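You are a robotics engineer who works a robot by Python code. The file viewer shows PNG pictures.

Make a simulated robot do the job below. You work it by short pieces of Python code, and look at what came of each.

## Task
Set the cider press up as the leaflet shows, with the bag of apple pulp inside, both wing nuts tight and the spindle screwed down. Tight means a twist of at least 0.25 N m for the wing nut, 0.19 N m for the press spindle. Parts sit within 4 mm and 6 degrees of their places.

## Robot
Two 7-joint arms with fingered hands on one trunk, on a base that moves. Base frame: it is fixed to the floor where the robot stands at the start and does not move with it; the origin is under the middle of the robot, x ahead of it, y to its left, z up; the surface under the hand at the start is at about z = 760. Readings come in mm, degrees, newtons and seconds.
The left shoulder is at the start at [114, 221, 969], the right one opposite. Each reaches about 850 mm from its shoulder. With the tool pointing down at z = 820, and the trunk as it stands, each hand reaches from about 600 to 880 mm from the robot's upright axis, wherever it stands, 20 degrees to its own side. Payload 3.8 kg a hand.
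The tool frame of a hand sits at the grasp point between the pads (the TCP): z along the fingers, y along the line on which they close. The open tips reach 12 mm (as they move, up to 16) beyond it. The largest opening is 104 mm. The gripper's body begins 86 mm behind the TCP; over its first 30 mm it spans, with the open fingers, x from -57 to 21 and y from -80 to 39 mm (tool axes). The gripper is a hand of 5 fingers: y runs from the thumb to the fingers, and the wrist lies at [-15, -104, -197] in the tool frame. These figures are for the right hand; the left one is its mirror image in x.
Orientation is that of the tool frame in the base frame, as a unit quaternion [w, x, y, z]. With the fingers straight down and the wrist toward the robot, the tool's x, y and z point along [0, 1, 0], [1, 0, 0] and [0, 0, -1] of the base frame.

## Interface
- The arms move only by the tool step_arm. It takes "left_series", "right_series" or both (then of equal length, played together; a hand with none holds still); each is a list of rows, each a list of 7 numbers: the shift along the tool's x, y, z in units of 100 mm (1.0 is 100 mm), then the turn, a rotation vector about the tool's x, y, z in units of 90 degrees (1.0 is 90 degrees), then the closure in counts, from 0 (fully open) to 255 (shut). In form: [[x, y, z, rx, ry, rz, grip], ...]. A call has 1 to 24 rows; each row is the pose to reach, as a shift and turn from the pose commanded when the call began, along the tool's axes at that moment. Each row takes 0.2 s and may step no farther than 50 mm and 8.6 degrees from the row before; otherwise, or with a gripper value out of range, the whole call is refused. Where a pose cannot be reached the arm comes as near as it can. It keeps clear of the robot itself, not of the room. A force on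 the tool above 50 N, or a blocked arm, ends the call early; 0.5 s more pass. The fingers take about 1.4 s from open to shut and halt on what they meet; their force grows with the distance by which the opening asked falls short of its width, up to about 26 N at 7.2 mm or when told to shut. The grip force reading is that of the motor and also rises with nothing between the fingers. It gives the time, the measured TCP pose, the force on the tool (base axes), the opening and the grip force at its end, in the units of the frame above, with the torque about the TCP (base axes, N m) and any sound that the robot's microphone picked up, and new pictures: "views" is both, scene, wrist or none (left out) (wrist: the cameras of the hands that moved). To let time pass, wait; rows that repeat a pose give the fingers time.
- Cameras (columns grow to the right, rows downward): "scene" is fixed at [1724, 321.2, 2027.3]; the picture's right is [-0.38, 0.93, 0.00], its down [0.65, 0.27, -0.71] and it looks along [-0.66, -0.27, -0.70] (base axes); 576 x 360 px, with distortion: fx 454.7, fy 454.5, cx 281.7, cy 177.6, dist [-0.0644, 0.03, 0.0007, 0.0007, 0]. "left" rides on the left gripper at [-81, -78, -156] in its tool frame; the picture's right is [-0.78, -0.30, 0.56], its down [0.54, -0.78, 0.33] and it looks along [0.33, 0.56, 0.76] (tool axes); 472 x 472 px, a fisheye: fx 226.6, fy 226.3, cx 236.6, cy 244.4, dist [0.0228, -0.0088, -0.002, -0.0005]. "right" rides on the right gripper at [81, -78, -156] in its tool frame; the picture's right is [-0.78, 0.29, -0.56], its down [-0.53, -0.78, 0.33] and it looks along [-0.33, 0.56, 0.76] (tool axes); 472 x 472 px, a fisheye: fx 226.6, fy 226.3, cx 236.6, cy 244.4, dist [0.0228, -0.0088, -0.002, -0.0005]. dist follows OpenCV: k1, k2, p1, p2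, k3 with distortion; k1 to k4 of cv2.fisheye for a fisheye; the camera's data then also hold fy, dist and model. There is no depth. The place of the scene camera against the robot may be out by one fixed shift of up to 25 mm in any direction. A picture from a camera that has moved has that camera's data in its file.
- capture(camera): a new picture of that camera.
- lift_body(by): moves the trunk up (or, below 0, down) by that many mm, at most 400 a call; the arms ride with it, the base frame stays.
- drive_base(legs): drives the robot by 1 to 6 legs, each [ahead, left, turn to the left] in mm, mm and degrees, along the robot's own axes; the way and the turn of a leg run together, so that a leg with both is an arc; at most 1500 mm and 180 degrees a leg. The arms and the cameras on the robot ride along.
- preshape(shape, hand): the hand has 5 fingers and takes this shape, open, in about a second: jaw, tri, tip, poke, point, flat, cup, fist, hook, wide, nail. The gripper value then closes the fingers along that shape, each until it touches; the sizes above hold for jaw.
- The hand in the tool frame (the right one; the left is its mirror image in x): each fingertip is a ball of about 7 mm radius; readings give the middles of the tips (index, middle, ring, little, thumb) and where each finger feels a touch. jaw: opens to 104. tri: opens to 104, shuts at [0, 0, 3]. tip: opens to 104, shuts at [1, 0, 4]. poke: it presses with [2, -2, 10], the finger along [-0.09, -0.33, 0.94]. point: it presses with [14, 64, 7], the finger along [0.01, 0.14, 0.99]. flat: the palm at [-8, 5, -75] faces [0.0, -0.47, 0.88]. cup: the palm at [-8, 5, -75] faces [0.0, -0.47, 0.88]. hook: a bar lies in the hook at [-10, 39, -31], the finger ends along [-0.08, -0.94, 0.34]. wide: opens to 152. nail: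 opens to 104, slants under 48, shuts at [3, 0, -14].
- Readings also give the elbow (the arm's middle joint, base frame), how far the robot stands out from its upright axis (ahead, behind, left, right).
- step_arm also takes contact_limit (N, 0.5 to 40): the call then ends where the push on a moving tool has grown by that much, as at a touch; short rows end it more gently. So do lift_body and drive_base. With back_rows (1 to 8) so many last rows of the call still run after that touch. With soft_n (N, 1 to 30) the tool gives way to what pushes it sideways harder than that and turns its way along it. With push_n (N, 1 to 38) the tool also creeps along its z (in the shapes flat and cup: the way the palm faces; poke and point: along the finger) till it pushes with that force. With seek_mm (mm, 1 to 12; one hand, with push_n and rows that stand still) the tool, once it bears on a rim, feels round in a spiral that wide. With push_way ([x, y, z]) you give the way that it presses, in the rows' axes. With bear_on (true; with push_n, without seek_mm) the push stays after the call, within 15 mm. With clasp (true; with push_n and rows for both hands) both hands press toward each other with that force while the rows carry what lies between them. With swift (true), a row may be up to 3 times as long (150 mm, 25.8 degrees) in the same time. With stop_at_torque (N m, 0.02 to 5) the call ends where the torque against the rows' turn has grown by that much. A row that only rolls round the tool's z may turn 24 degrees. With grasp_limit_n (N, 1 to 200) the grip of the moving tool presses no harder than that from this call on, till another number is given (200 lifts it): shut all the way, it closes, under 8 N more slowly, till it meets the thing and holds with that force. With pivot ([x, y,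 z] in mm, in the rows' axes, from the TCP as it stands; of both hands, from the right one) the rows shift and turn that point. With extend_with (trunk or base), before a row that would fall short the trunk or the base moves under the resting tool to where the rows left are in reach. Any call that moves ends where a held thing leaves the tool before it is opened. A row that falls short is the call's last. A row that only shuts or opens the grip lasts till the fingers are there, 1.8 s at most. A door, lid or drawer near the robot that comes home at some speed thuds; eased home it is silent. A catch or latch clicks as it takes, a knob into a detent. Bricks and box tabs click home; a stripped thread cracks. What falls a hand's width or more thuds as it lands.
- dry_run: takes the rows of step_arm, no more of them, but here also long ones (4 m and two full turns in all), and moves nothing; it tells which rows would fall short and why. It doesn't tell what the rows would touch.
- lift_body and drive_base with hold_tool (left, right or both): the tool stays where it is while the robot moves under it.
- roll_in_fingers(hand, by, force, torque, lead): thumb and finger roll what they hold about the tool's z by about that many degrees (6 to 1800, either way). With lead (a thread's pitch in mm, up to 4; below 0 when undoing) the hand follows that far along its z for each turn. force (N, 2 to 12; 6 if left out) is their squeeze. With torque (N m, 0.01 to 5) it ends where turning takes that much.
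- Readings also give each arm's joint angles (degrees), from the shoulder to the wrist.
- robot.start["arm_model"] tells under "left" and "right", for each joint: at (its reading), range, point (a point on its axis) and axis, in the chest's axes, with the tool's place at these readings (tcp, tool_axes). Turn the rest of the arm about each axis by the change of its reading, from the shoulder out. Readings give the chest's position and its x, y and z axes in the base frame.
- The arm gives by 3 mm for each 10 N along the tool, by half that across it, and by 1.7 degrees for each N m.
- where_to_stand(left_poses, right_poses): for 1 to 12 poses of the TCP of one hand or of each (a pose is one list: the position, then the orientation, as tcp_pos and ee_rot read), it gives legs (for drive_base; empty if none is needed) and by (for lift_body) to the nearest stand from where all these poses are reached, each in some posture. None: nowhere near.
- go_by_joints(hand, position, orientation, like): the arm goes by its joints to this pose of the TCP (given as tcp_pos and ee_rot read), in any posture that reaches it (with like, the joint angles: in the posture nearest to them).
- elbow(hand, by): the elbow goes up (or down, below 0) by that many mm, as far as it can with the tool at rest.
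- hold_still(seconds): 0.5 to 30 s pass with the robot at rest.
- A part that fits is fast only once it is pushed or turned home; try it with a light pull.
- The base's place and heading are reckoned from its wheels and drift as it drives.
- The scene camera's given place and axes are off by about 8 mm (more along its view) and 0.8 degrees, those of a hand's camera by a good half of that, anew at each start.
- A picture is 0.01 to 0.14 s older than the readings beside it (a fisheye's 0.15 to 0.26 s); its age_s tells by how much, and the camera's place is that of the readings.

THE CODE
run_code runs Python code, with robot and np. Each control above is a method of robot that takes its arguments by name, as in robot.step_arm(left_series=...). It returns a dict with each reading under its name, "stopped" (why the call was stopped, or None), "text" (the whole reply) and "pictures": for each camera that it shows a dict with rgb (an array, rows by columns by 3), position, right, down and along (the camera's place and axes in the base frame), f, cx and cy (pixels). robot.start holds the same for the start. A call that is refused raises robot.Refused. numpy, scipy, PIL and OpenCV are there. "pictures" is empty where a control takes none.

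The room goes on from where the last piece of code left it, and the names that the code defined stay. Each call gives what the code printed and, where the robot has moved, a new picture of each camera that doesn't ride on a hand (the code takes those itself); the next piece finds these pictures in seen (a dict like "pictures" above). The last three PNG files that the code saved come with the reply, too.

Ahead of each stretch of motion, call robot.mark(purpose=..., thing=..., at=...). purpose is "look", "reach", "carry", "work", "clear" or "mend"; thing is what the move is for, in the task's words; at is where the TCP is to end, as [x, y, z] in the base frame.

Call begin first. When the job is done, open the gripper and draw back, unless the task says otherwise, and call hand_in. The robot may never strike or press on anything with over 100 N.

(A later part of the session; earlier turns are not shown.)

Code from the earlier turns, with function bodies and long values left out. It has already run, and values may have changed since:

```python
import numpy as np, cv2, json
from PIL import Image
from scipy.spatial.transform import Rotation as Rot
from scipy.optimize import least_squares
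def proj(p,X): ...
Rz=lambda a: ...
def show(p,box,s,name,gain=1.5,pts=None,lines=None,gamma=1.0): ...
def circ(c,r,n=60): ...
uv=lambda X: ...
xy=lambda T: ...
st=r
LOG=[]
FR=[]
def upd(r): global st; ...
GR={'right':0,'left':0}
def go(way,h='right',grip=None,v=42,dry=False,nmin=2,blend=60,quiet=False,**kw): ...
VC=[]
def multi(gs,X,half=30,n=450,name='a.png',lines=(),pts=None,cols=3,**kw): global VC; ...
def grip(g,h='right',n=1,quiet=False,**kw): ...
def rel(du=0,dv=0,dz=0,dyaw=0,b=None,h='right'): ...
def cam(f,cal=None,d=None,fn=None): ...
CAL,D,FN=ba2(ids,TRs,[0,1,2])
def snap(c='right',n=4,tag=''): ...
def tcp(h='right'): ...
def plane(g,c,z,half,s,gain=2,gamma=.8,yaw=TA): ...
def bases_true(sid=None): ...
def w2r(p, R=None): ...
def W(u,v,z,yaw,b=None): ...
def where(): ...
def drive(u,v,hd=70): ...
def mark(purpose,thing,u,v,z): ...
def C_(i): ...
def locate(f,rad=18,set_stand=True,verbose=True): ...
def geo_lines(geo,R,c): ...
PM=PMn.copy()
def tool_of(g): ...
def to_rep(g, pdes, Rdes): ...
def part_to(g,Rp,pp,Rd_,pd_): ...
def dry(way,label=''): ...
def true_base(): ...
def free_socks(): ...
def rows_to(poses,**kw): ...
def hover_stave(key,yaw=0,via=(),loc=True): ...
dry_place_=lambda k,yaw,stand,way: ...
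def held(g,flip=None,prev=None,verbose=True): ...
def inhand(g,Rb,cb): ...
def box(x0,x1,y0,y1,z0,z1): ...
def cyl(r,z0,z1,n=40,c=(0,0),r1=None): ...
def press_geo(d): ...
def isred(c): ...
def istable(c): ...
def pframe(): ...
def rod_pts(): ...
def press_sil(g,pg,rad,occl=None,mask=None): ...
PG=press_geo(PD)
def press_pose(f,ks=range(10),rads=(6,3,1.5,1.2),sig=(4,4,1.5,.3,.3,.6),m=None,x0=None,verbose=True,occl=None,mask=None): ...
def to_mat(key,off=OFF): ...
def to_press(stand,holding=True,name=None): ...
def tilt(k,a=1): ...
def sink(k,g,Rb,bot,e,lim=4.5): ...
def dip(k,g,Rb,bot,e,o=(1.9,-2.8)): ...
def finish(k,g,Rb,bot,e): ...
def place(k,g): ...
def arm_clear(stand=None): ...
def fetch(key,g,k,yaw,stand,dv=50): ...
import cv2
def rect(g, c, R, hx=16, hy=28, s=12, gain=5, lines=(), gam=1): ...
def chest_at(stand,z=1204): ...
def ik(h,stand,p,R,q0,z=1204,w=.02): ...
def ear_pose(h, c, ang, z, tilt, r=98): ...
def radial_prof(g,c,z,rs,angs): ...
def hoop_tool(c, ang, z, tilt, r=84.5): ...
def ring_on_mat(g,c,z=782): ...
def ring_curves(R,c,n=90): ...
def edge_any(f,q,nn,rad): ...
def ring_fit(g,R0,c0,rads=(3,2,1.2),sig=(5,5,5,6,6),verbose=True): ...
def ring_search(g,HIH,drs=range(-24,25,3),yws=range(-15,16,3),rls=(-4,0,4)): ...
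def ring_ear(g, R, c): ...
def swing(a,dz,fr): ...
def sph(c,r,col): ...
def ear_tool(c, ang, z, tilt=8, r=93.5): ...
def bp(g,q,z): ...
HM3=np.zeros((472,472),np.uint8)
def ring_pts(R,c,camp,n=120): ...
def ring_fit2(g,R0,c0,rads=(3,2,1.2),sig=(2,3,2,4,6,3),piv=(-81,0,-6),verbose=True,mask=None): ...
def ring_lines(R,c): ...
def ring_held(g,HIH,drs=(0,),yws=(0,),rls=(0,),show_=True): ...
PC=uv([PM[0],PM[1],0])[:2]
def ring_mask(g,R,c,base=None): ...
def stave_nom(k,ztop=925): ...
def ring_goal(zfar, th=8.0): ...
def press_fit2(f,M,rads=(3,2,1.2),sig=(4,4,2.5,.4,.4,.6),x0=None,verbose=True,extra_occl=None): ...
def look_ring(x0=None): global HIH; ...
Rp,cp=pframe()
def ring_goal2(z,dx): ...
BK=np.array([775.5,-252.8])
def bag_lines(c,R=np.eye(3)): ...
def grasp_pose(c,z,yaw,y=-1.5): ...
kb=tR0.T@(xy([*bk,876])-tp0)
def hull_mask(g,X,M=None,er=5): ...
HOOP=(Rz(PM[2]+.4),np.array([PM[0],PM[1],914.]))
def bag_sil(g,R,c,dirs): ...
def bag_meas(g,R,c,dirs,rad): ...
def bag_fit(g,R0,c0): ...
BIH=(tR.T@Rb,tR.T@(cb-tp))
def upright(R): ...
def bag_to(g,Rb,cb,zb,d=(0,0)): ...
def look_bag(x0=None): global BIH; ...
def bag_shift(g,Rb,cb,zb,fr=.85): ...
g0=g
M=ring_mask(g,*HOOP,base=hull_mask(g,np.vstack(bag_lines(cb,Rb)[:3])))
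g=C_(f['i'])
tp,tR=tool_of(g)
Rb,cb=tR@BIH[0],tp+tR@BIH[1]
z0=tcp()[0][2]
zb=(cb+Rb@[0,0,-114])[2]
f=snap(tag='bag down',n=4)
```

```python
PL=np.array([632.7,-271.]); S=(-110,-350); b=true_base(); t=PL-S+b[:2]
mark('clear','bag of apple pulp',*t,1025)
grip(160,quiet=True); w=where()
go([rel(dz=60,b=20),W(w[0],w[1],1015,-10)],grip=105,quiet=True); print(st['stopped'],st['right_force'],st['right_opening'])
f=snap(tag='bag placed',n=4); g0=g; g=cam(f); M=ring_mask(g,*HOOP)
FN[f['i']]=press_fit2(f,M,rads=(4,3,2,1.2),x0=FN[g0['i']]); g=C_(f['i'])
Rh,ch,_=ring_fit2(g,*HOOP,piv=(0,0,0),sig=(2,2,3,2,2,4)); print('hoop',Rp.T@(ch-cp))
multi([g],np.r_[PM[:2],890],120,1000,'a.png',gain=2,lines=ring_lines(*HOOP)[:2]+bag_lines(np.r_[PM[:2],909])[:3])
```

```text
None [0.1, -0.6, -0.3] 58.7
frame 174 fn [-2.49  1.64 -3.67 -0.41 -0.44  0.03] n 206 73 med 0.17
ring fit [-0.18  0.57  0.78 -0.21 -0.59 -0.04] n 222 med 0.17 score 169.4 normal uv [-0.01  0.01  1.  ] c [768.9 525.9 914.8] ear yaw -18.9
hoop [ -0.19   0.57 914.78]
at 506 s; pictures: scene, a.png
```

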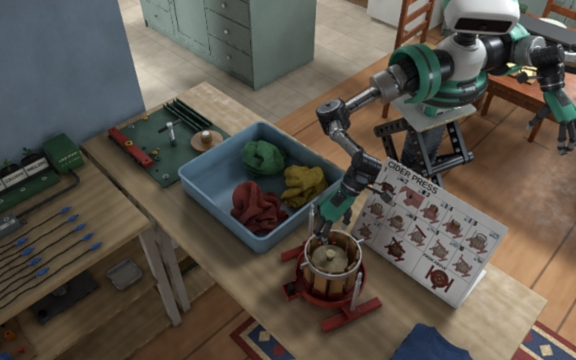

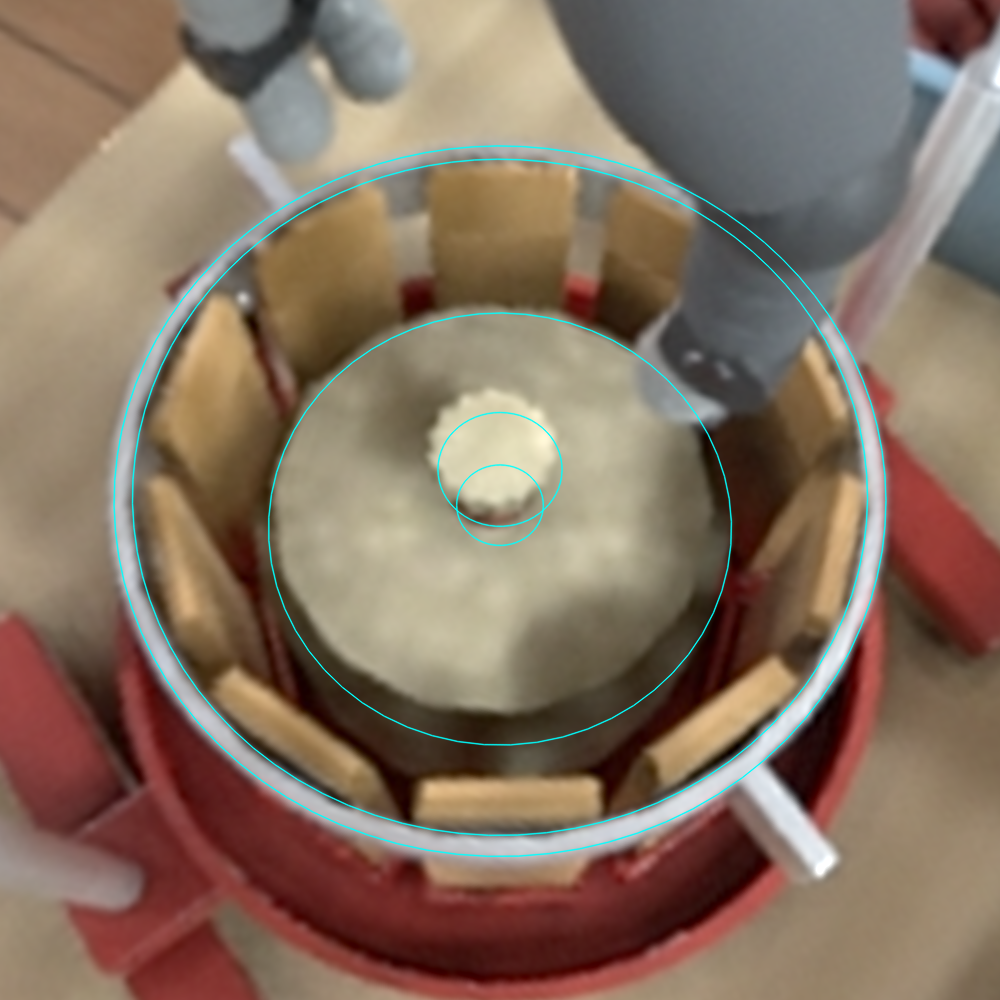

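```python
print(st['right_joint angles'],uv(tool_of(g)[0]),uv(g['position']))
f173=FR[173]; FN[173]=press_fit2(f173,ring_mask(cam(f173),*HOOP,base=hull_mask(cam(f173),np.vstack(bag_lines(np.r_[PM[:2],906])[:3]))),rads=(4,3,2,1.2),x0=FN[172]); g173=C_(173)
tp3,tR3=tool_of(g173); print('knot by hand',Rp.T@(tp3+tR3@kb-cp))
ims=[plane(g,np.r_[PM[:2],0],906,90,3.6,gain=1.8,yaw=PM[2]),plane(g,np.r_[PM[:2],0],882,90,3.6,gain=1.8,yaw=PM[2]),plane(C_(166),xy([*BK,0]),876,90,3.6,gain=1.5,yaw=PM[2]),plane(C_(166),xy([*BK,0]),852,90,3.6,gain=1.5,yaw=PM[2])]
for im in ims:
    for r in (14,54,70.5): cv2.circle(im,(324,324),int(r*3.6),(0,255,255),1,cv2.LINE_AA)
Image.fromarray(np.vstack([np.hstack(ims[:2]),np.hstack(ims[2:])])).save('a.png')
multi([g173],np.r_[PM[:2],890],110,800,'b.png',gain=2.2,lines=ring_lines(*HOOP)[:2]+[circ(np.r_[PM[:2],882],54)])
```

```text
[-10.6, 71.2, 34.7, 90.6, 37.0, -91.9, 64.0] [ 768.7   523.32 1005.73] [ 706.72  616.24 1161.61]
frame 173 fn [-0.53  0.42 -0.78 -0.21 -0.16 -0.  ] n 239 63 med 0.16
knot by hand [  1.19  -1.81 904.96]
at 506 s; pictures: a.png, b.png
```

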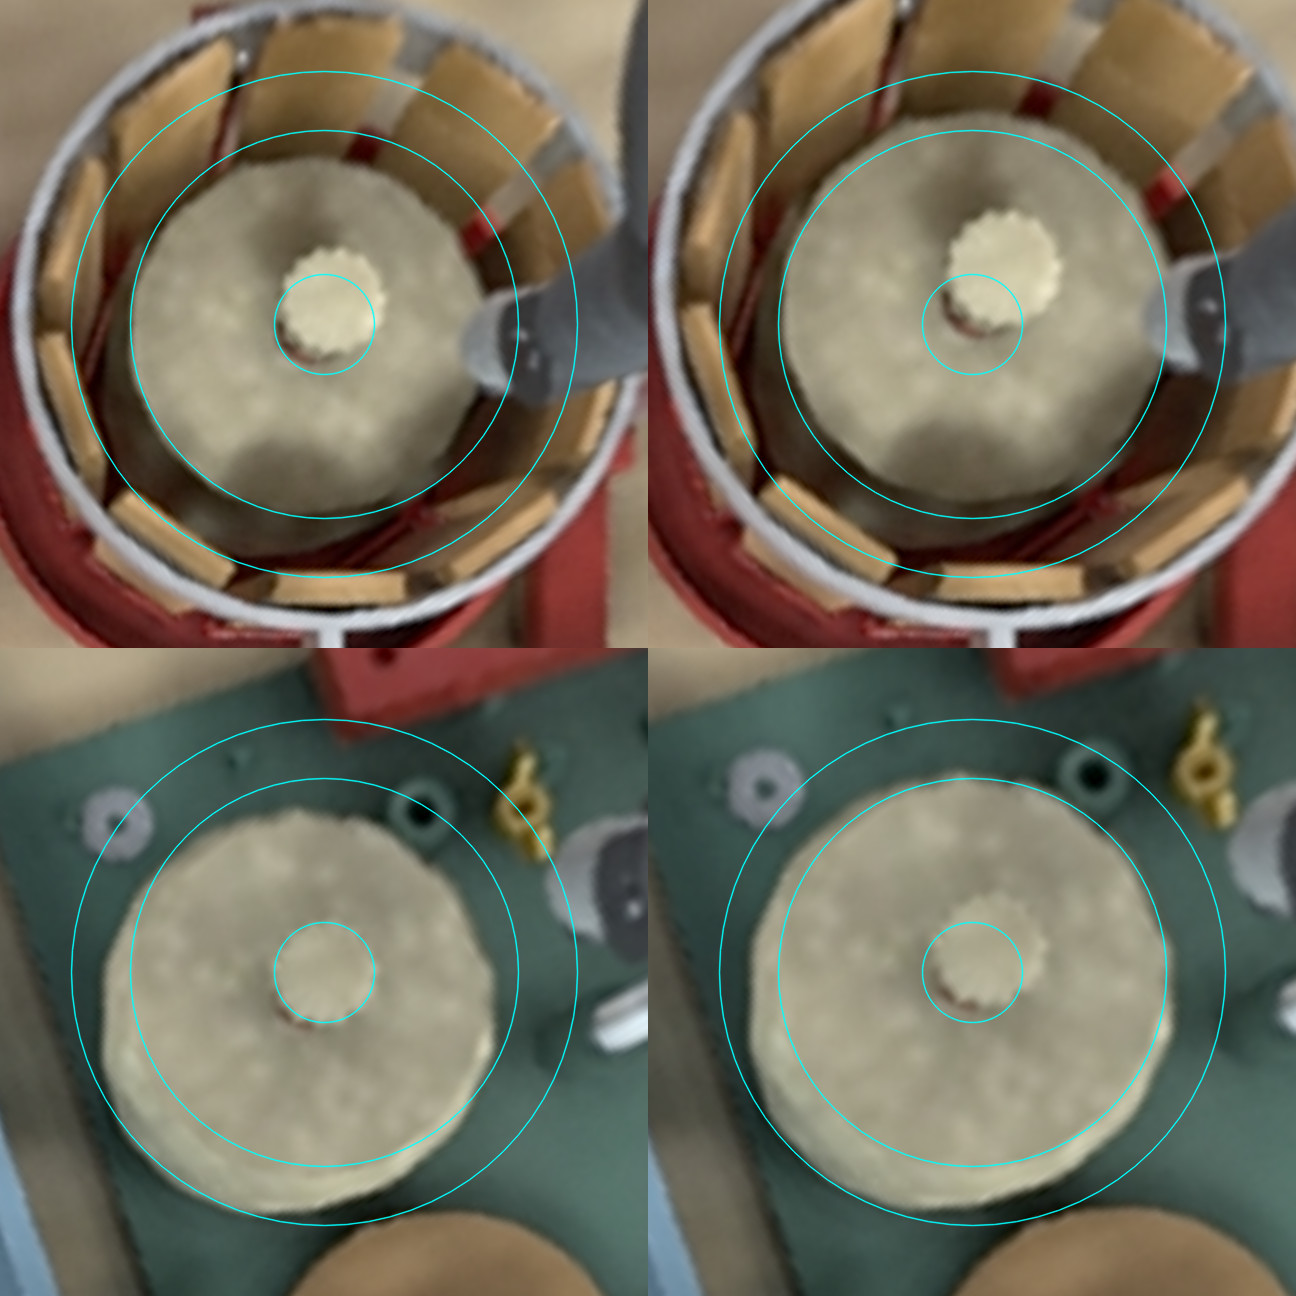

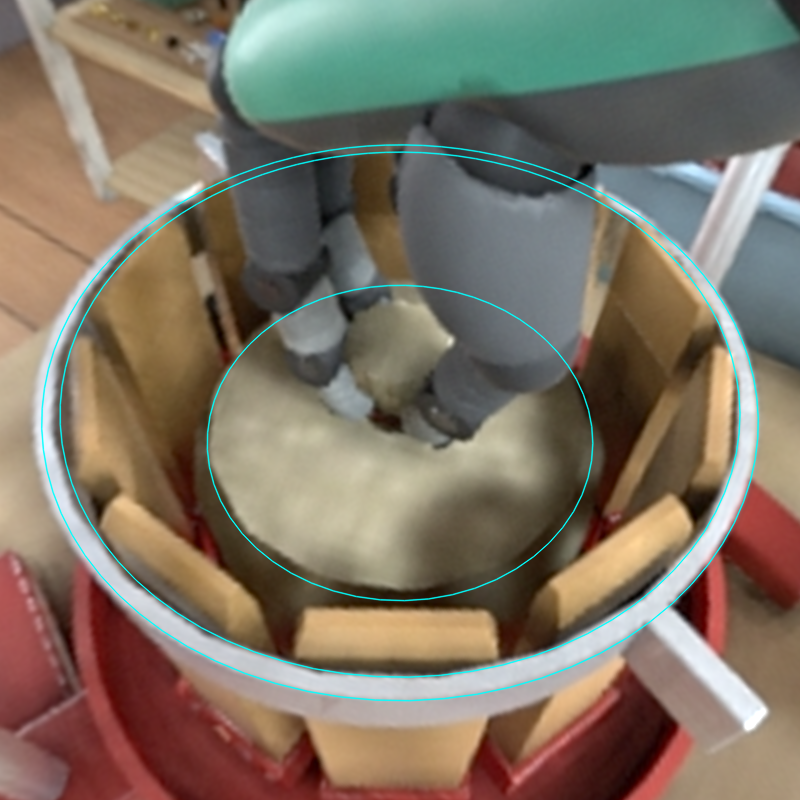

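```python
fs=snap('scene',n=16,tag='scene bag'); fl=snap('left',n=12,tag='left bag')
def cam_l(f):
    R,t=bases_true(f['sid']); g=dict(f); g['position']=R@f['position']+t
    for k_ in ('right','down','along'): g[k_]=R@f[k_]
    return g
gl=cam_l(fl); print(uv(gl['position']),proj(gl,np.r_[PM[:2],900]),proj(fs,np.r_[PM[:2],900]))
multi([fs,gl],np.r_[PM[:2],900],130,700,'a.png',gain=1.8,lines=ring_lines(*HOOP)[:2]+[circ(np.r_[PM[:2],906],14)])
```

```text
[ 291.79  722.28 1372.5 ] [[533.04 201.  ]] [[340.34 255.36]]
at 506 s; pictures: a.png
```

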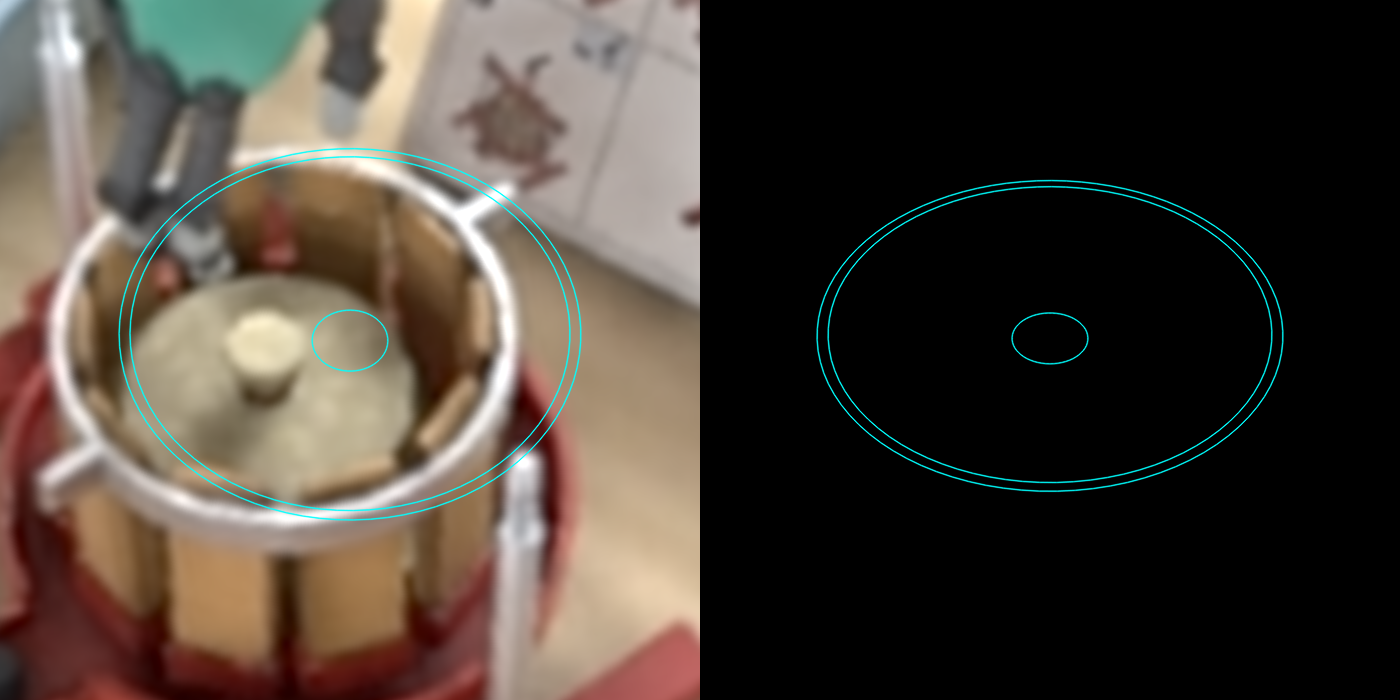

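```python
fh=snap(n=16,tag='bag placed long'); FN[fh['i']]=FN[174].copy(); gh=C_(fh['i'])
dec=lambda r,z:np.array([np.r_[PM[:2],z]+Rz(PM[2]+18+36*k)@[r/np.cos(np.pi/10),0,0] for k in range(11)])
multi([gh,gh,C_(144),C_(131)],np.r_[PM[:2],840],85,700,'a.png',gain=4,cols=2)
im=np.array(Image.open('a.png'))
multi([gh,gh,C_(144),C_(131)],np.r_[PM[:2],840],85,700,'b.png',gain=3,cols=2,lines=[dec(67.3,819.7),dec(67.3,793)])
im2=np.array(Image.open('b.png')); im2[:700,:700]=im[:700,:700]; Image.fromarray(im2).save('b.png'); import os; os.remove('a.png')
```

```text
at 506 s; pictures: b.png
```

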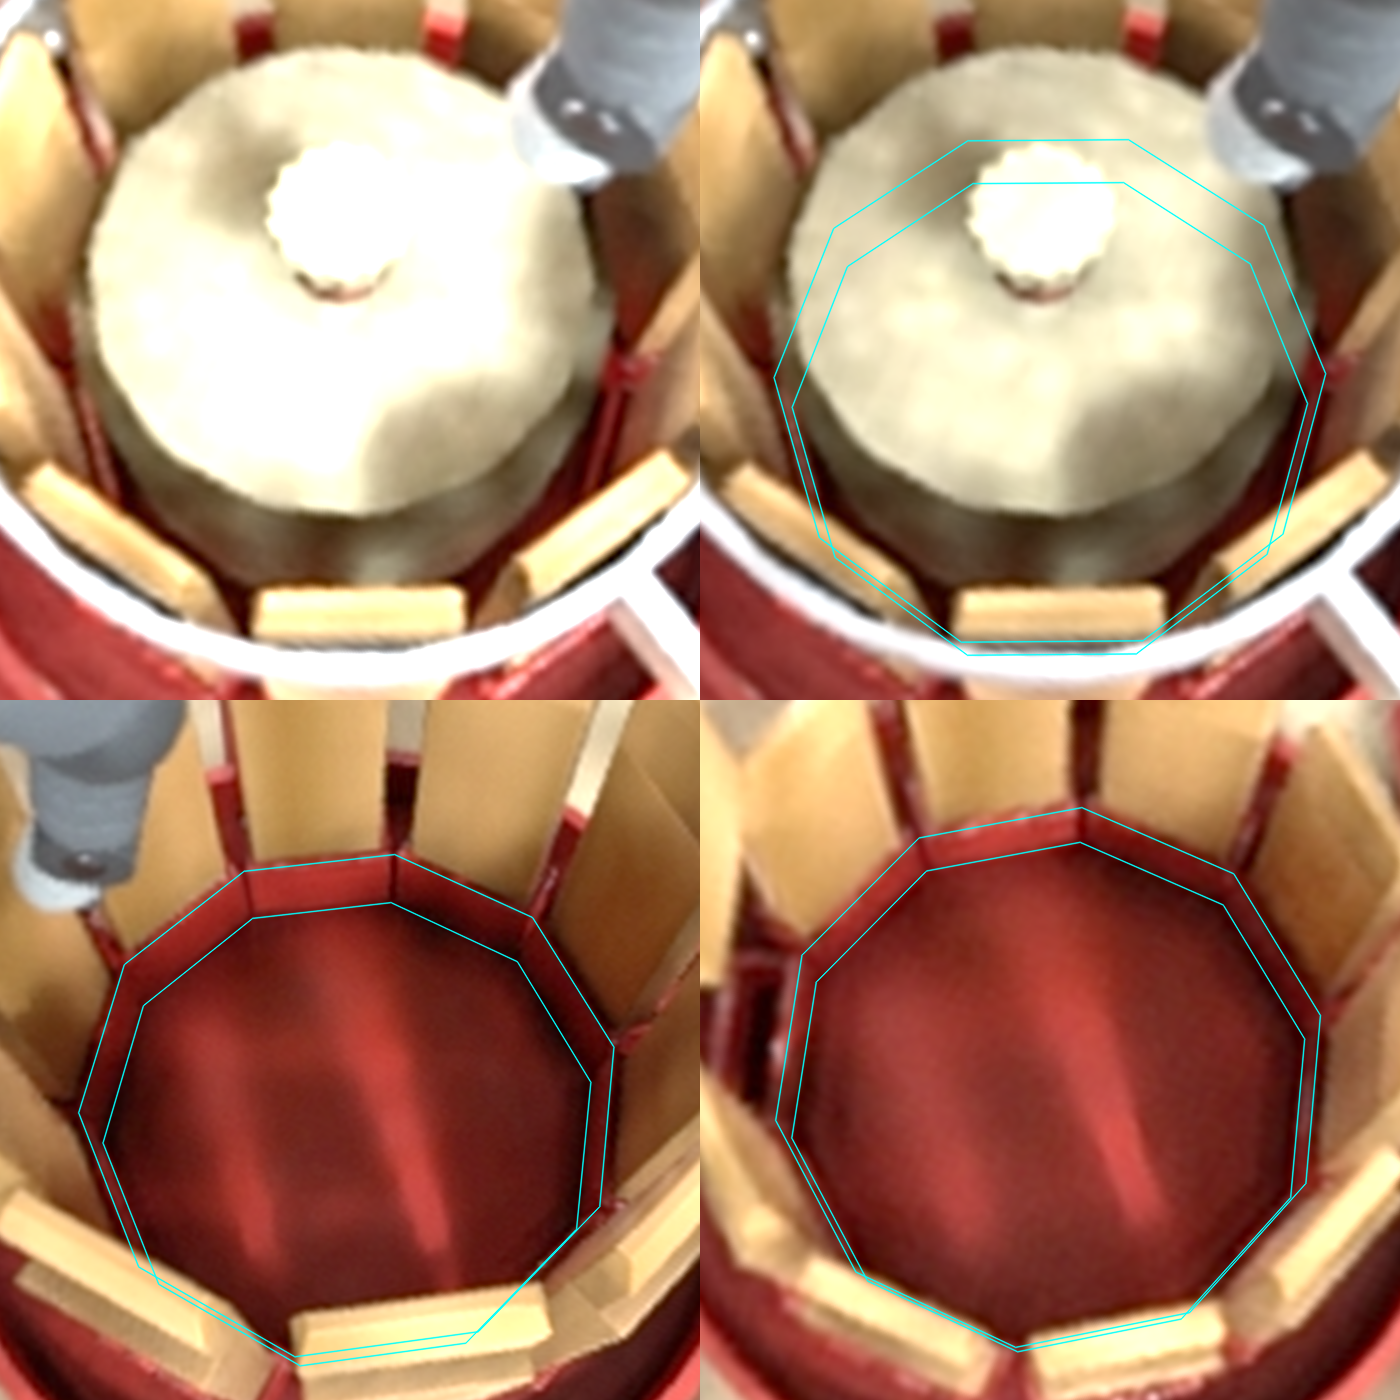

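```python
mark('mend','bag of apple pulp',*PC,897)
kn=uv(cp+Rp@[5.5,-2.8,0])[:2]
go([to_rep(g,*grasp_pose(kn,935,-10,y=-2))],grip=150,v=26,quiet=True)
def look_press(tag,x0=None,extra=None,n=4):
    f=snap(tag=tag,n=n); g=cam(f,fn=x0); M=ring_mask(g,*HOOP) if extra is None else ring_mask(g,*HOOP,base=hull_mask(g,extra))
    FN[f['i']]=press_fit2(f,M,rads=(4,3,2,1.2),x0=x0); return C_(f['i'])
def circle_fit(g,c0,r,rads=(5,3,1.5),fixr=False,mask=None,thr=5):
    # horizontal circle at the height of c0: fit centre (and radius) to the edges
    a=np.radians(np.arange(0,360,4)); d=np.c_[np.cos(a),np.sin(a),0*a]; x=np.array([0,0,0.]); mask=HM3 if mask is None else mask
    for rad in rads:
        X=c0+[x[0],x[1],0]+d*(r+x[2]); q0=proj(g,X); t=proj(g,X+np.cross([0,0,1],d))-q0; t/=np.linalg.norm(t,axis=1,keepdims=True); nn=np.c_[t[:,1],-t[:,0]]
        q,sc=edge_any(FR[g['i']],q0,nn,rad); qi=np.clip(q0.round().astype(int),0,471); ok=(sc>thr)&(mask[qi[:,1],qi[:,0]]==0)
        def fun(x):
            e=((proj(g,c0+[x[0],x[1],0]+d[ok]*(r+x[2]))-q[ok])*nn[ok]).sum(1)/max(.4,rad/4); return np.r_[np.sign(e)*np.sqrt(2*np.log1p(e*e/2)),x[:2]/8,x[2]/(.01 if fixr else 1)]
        x=least_squares(fun,x).x
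    return c0+[x[0],x[1],0],r+x[2],int(ok.sum())
g=look_press('bag regrip',FN[173]); tp,tR=tool_of(g); print(Rp.T@(tp-cp))
for z,r in ((882,54),(906,14)):
    c,r_,n=circle_fit(g,xy([*kn,z]),r); print(z,Rp.T@(c-cp),r_,n)
multi([g],np.r_[PM[:2],890],110,900,'a.png',gain=2,lines=ring_lines(*HOOP)[:2]+[circ(xy([*kn,882]),54),circ(xy([*kn,906]),14)])
```

```text
frame 178 fn [-0.03  0.13  0.58 -0.39 -0.1  -0.09] n 227 81 med 0.19
[  7.58  -1.11 938.16]
882 [  4.52  -0.97 882.  ] 53.63498074964244 66
906 [  6.78  -3.05 906.  ] 14.248510779579313 61
at 507 s; pictures: scene, a.png
```

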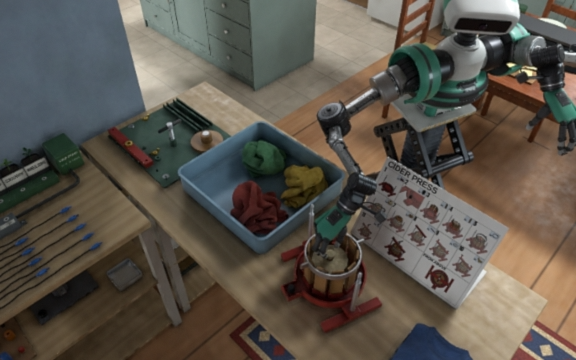

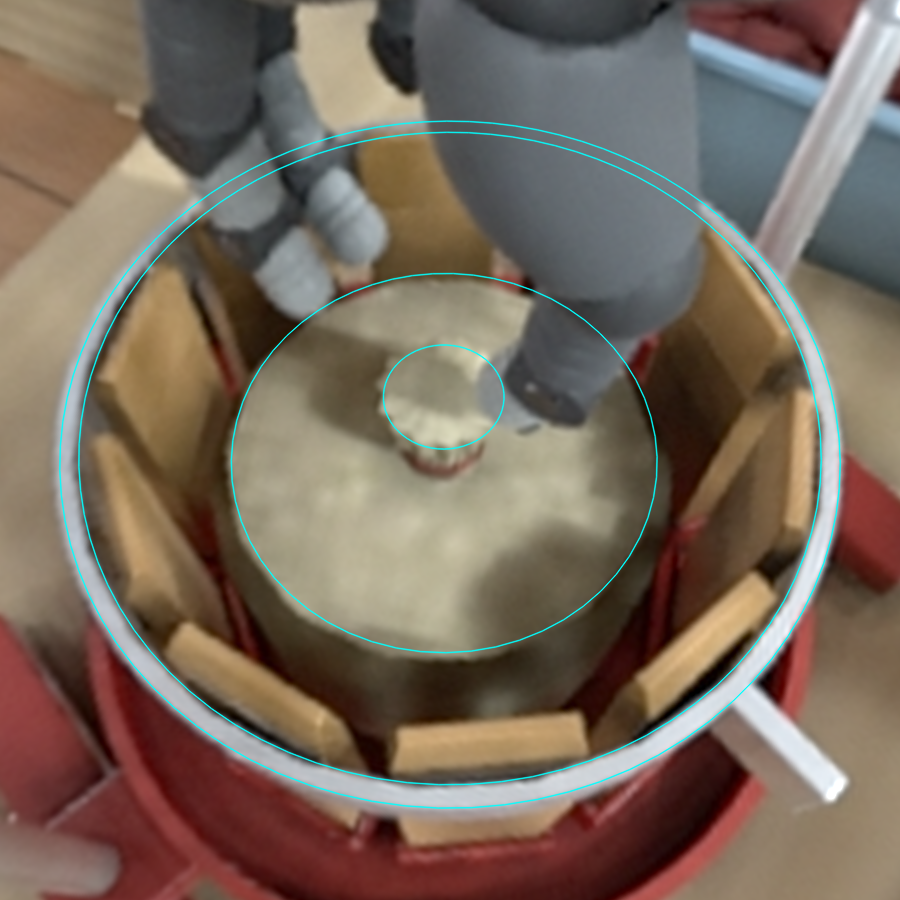

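```python
kn=uv(cp+Rp@[5.8,-2.4,0])[:2]
go([to_rep(g,*grasp_pose(kn,897,-10,y=-2))],v=14,quiet=True); print(st['right_force'],st.get('right_touch'))
grip(255,grasp_limit_n=16,quiet=True); print(st['right_force'],st.get('right_touch'))
d=w2r(cp+Rp@[-4.6,2,0])-w2r(cp); p,R=tcp()
r=rows_to([(p+[0,0,4],R),(p+[0,0,7.5],R),(p+d*.6+[0,0,8],R),(p+d+[0,0,7.5],R),(p+d+[0,0,4],R),(p+d+[0,0,1.5],R),(p+d+[0,0,0],R)]); print(st['right_ft_torque'])
grip(165,quiet=True)
g=look_press('bag shifted',FN[g['i']]); tp,tR=tool_of(g); print(Rp.T@(tp-cp))
for z,r in ((880.5,54),(908,14)):
    c,r_,n=circle_fit(g,np.r_[PM[:2],z],r,rads=(4,2,1.5)); print(z,Rp.T@(c-cp),r_,n)
multi([g],np.r_[PM[:2],890],110,900,'a.png',gain=2,lines=ring_lines(*HOOP)[:2]+[circ(np.r_[PM[:2],880.5],54),circ(np.r_[PM[:2],908],14)])
```

```text
[0.0, 0.2, 1.0] [[12.7, 29.7, 12.3], None, None, None, None]
[1.5, 0.3, 1.4] [[5.5, 10.0, 11.4], None, None, None, None]
    None F [-2.3, 2.2, -0.8] z 897.6 []
[-0.02, -0.09, 0.01]
frame 179 fn [ 0.3   1.16 -0.29 -0.37 -0.28 -0.12] n 247 100 med 0.11
[  3.45  -1.41 896.29]
880.5 [ -1.51   0.46 880.5 ] 53.95288999416535 48
908 [ -0.75  -0.41 908.  ] 13.972899529539632 34
at 513 s; pictures: scene, a.png
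```

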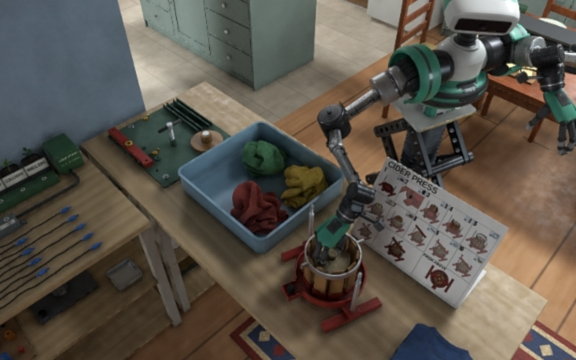

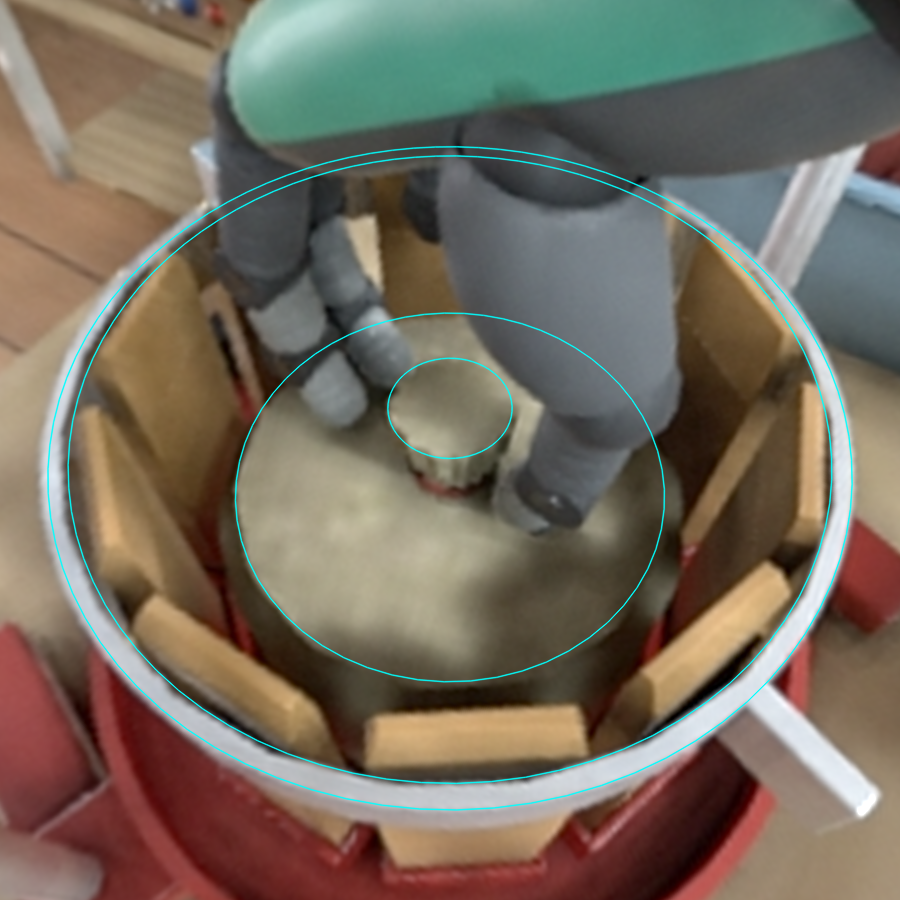

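```python
S=(-110,-350); b=true_base(); t=PL-S+b[:2]
mark('clear','bag of apple pulp',*t,1025)
p,R=tcp(); upd(robot.step_arm(right_series=[[0,-.025,-.01,0,0,0,145]])); GR['right']=145
w=where(); way=[rel(dz=1010-w[2],b=20),W(*t,1025,-10)]; dry(way+[W(*t,810,-10)])
go(way,grip=100,quiet=True); print(st['stopped'],st['right_joint angles'],st['right_opening']); arm_clear()
g=look_press('bag left',FN[g['i']])
for z,r in ((880.5,54),(908,14)):
    c,r_,n=circle_fit(g,np.r_[PM[:2],z],r,rads=(4,2,1.5)); print(z,Rp.T@(c-cp),r_,n)
multi([g],np.r_[PM[:2],890],110,700,'b.png',gain=2,lines=ring_lines(*HOOP)[:2]+[circ(np.r_[PM[:2],880.5],54),circ(np.r_[PM[:2],908],14)])
```

```text
8 every row is in reach
None [-18.5, 59.8, 52.3, 103.7, 30.9, -100.6, 56.5] 61.4
elbow [ 451.  239. 1076.] to leaflet 183 lowest over table 1076
frame 180 fn [-1.13 -0.96  1.29  0.15 -0.25 -0.12] n 210 102 med 0.11
880.5 [ -1.04   0.39 880.5 ] 53.99519114145306 82
908 [ -0.63   0.2  908.  ] 13.939529259230424 90
at 515 s; pictures: scene, b.png
```

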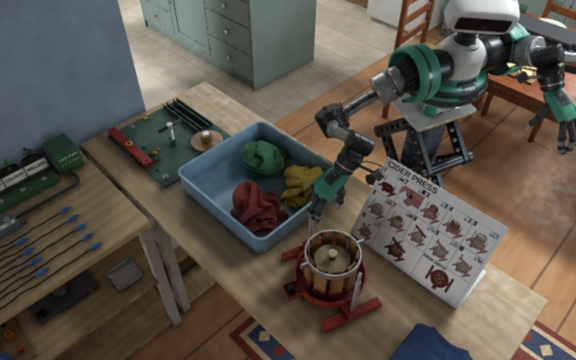

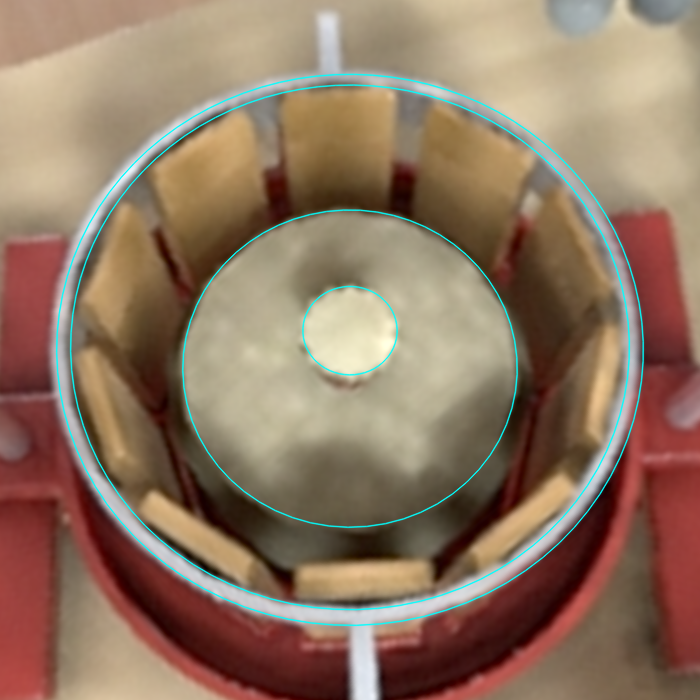

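```python
mark('reach','plate',*PL,810)
drive(*S); f=snap(tag='mat plate',n=4); locate(f,rad=25); g=C_(f['i']); print(where(),true_base())
for i in (3,19,22,129,166,f['i']):
    gg=C_(i); out=[]
    for z,r in ((821,14.5),(779,66)):
        c,r_,n=circle_fit(gg,xy([*PL,z]),r,rads=(4,2,1.2)); out.append((uv(c)[:2].round(1).tolist(),round(r_,2),n))
    print(i,uv(gg['position']).round(),out)
def plate_lines(c,R=np.eye(3)): return [l@R.T+c for l in (circ([0,0,0],14.5),circ([0,0,-2],24),circ([0,0,-42],24),circ([0,0,-42],66),circ([0,0,-59],66))]
multi([g,C_(22),C_(154),C_(34)],xy([*PL,795]),85,600,'a.png',gain=1.6,lines=plate_lines(xy([*PL,821])),cols=2)
```

```text
t 519.7 stop None | uv [ 688.1 -168.2 1017.9] yaw -2.1 zaxis [ 0.  0. -1.] F [-0.2, 0.3, -0.2] T [-0.04, -0.02, -0.01] open 61.5 gf 0.2
   q [-18.5, 59.9, 52.2, 103.6, 31.1, -100.7, 56.6] elbow [ 441. -443. 1070.] base [-168.6, -303.3, 55.6] chestz 1196.5
base [ -36.09 -345.13   78.7 ] sid 27
frame 181 inl 203 near 4 med 0.36 drift [-84.11 -75.64  -8.53] fn [ 0.    0.    0.52  0.02 -0.09 -0.  ]
[ 640.64 -270.16 1018.7   -10.57] [-102.01 -338.3    70.17]
3 [ 554. -287. 1198.] [([632.6, -270.7], np.float64(14.26), 90), ([633.2, -270.1], np.float64(68.11), 90)]
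19 [ 659. -238. 1132.] [([632.5, -271.2], np.float64(14.2), 90), ([632.6, -271.2], np.float64(68.05), 90)]
22 [ 524. -399. 1039.] [([631.2, -272.9], np.float64(14.26), 90), ([632.7, -271.3], np.float64(68.27), 82)]
129 [ 531. -292. 1087.] [([629.9, -271.7], np.float64(14.35), 90), ([631.0, -271.3], np.float64(68.65), 90)]
166 [ 716. -169. 1180.] [([632.2, -270.4], np.float64(14.13), 90), ([632.1, -270.9], np.float64(68.02), 90)]
181 [ 581. -176. 1175.] [([631.5, -271.5], np.float64(14.15), 90), ([632.1, -271.9], np.float64(68.02), 90)]
at 520 s; pictures: scene, a.png
```

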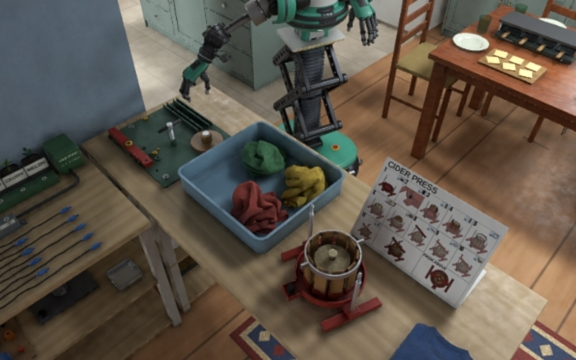

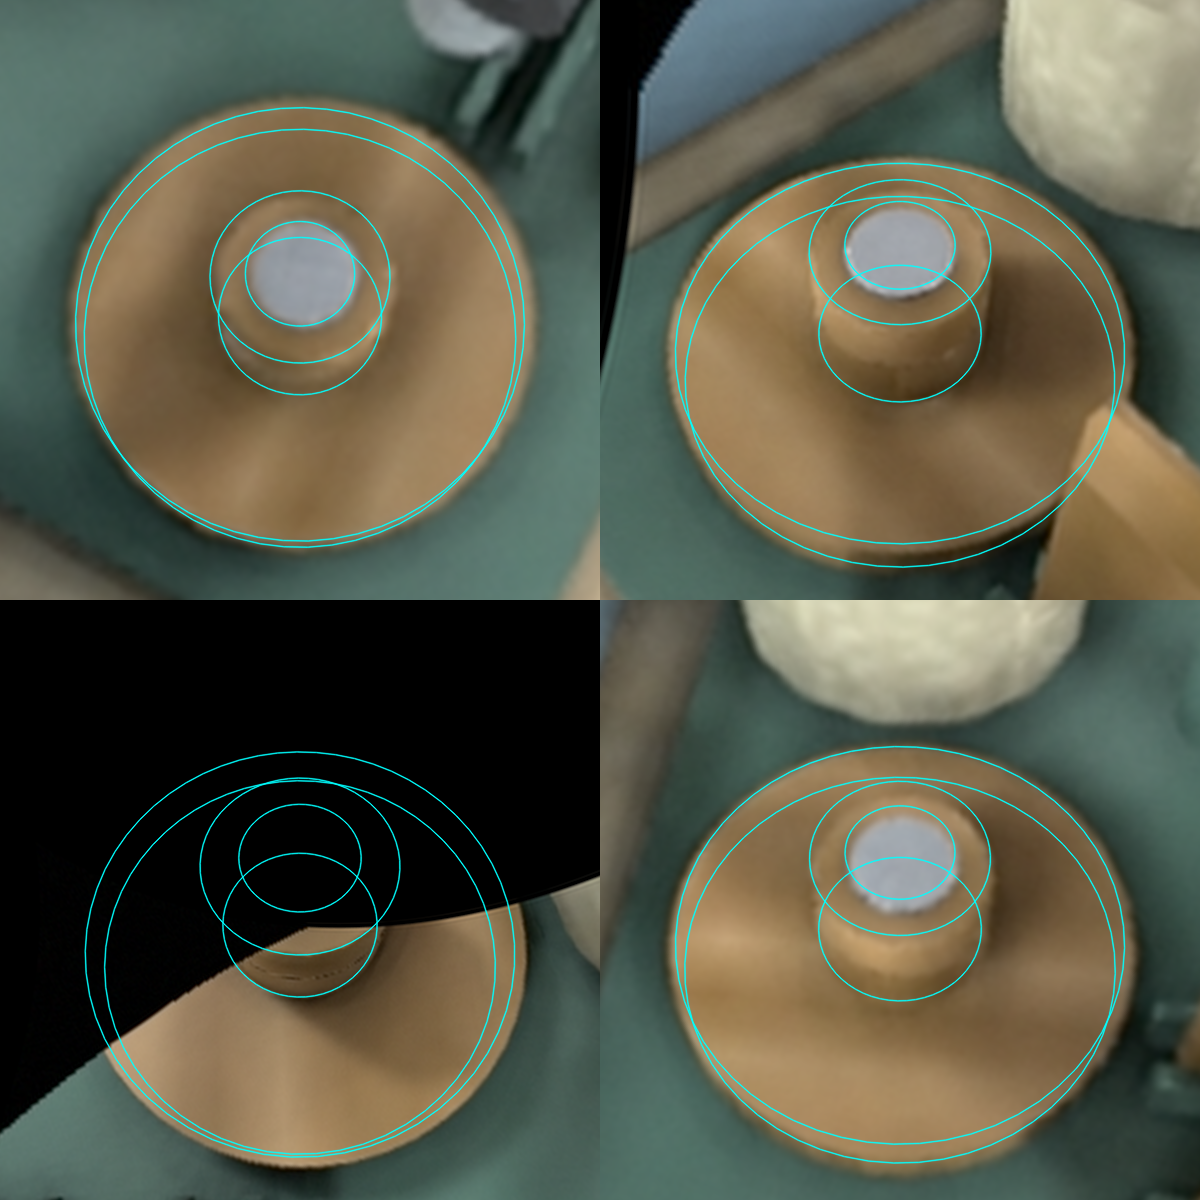

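```python
pl=np.array([632.0,-271.7])
go([to_rep(g,*grasp_pose(pl,842,-10,y=-1))],v=36,quiet=True); print(st['stopped'],st['right_joint angles'])
f=snap(tag='plate hover',n=4); FN[f['i']]=FN[g['i']].copy(); g=C_(f['i']); tp,tR=tool_of(g); print(uv(tp))
for z,r in ((818,14.3),(779,68.1)):
    c,r_,n=circle_fit(g,xy([*pl,z]),r,rads=(5,3,1.2)); print(uv(c).round(1),round(r_,2),n)
def plate_lines(c,R=np.eye(3)): return [l@R.T+c for l in (circ([0,0,0],14.3),circ([0,0,-2],24.5),circ([0,0,-39],24.5),circ([0,0,-39],68.1),circ([0,0,-56],68.1))]
multi([g],xy([*pl,795]),85,900,'a.png',gain=1.6,lines=plate_lines(xy([*pl,818])),pts=[tp+tR@np.array(t) for t in st['right_fingertips']])
```

```text
None [-22.4, 47.8, 37.3, 99.5, 20.7, -80.5, 64.5]
[ 631.4  -271.6   846.48]
[ 642.4 -264.3  818. ] 15.15 16
[ 630.5 -272.2  779. ] 68.47 9
at 522 s; pictures: scene, a.png
```

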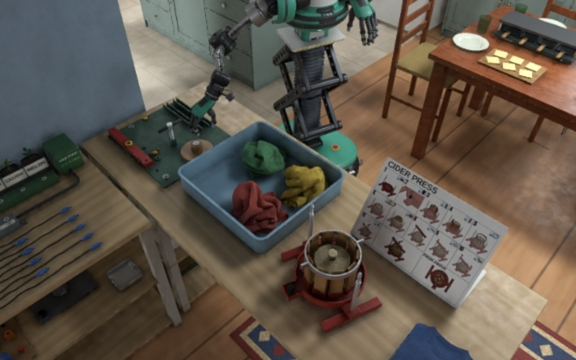

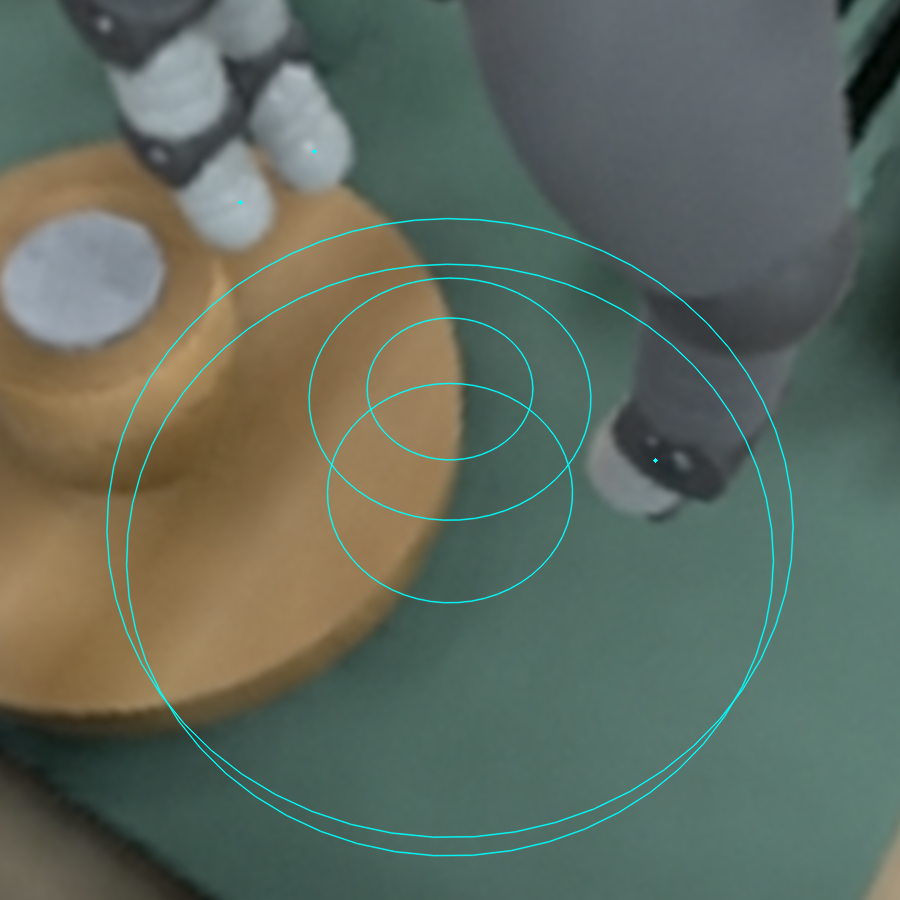

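```python
print(LOG[-1]['text'])
c0=bp(VC[0],(83,279),818); print(uv(c0))
f2=snap(tag='plate hover2',n=4); FN[f2['i']]=FN[g['i']].copy(); g=C_(f2['i'])
for z,r in ((818,14.3),(779,68.1)):
    c,r_,n=circle_fit(g,np.r_[c0[:2],z],r,rads=(5,3,1.2)); print(uv(c).round(1),round(r_,2),n)
show(f2,(0,0,472,472),2.2,'a.png',gain=1.5)
fs=snap('scene',n=8,tag='scene plate'); show(fs,(90,85,290,215),5,'b.png',gain=1.7)
```

```text
time_s: 522.2
left_tcp_pos: [179.7, 42.0, 1212.1]
left_ee_rot: [-0.001, 0.296, 0.955, 0.001]
left_force: [-0.3, -0.2, 0.3]
left_ft_torque: [0.02, -0.01, 0.0]
left_opening: 103.6
left_grip_force: 0.0
left_shape: jaw
left_fingertips: [[-6.1, 57.2, 3.4], [11.3, 58.9, 3.7], [28.0, 59.4, 0.2], [43.0, 57.4, -19.0], [0.2, -59.1, 2.4]]
left_joint angles: [112.7, 6.2, -72.8, 83.9, 68.3, -102.0, 72.3]
left_elbow: [-176.5, 78.7, 1289.8]
right_tcp_pos: [558.1, -423.9, 846.1]
right_ee_rot: [0.002, 0.842, 0.54, 0.0]
right_force: [-0.3, 0.1, -0.5]
right_ft_torque: [0.0, 0.01, 0.0]
right_opening: 61.5
right_grip_force: 0.0
right_shape: tri
right_fingertips: [[8.8, 39.2, 4.0], [-6.7, 38.0, 3.6], [-24.3, -7.9, -55.6], [-36.1, -8.7, -62.2], [-0.2, -40.0, 3.3]]
right_joint angles: [-22.4, 47.8, 37.3, 99.5, 20.7, -80.5, 64.5]
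right_elbow: [187.2, -581.8, 1018.9]
right joints allow a turn about the tool's z of: [60.0, -140.0]
trunk travel left (down, up): [-269.0, 187.0]
robot x, y, heading: [-168.6, -303.2, 55.6]
stands out: [560.0, 373.0, 364.0, 737.0]
chest position: [-170.3, -306.5, 1197.4]
chest axes: [[0.5637, 0.8207, -0.0936], [-0.8243, 0.5662, 0.0001], [0.0531, 0.0771, 0.9956]]
[ 700.02 -254.23  818.  ]
[ 700.6 -254.7  818. ] 14.54 90
[ 700.1 -254.3  779. ] 68.98 75
at 522 s; pictures: a.png, b.png
```

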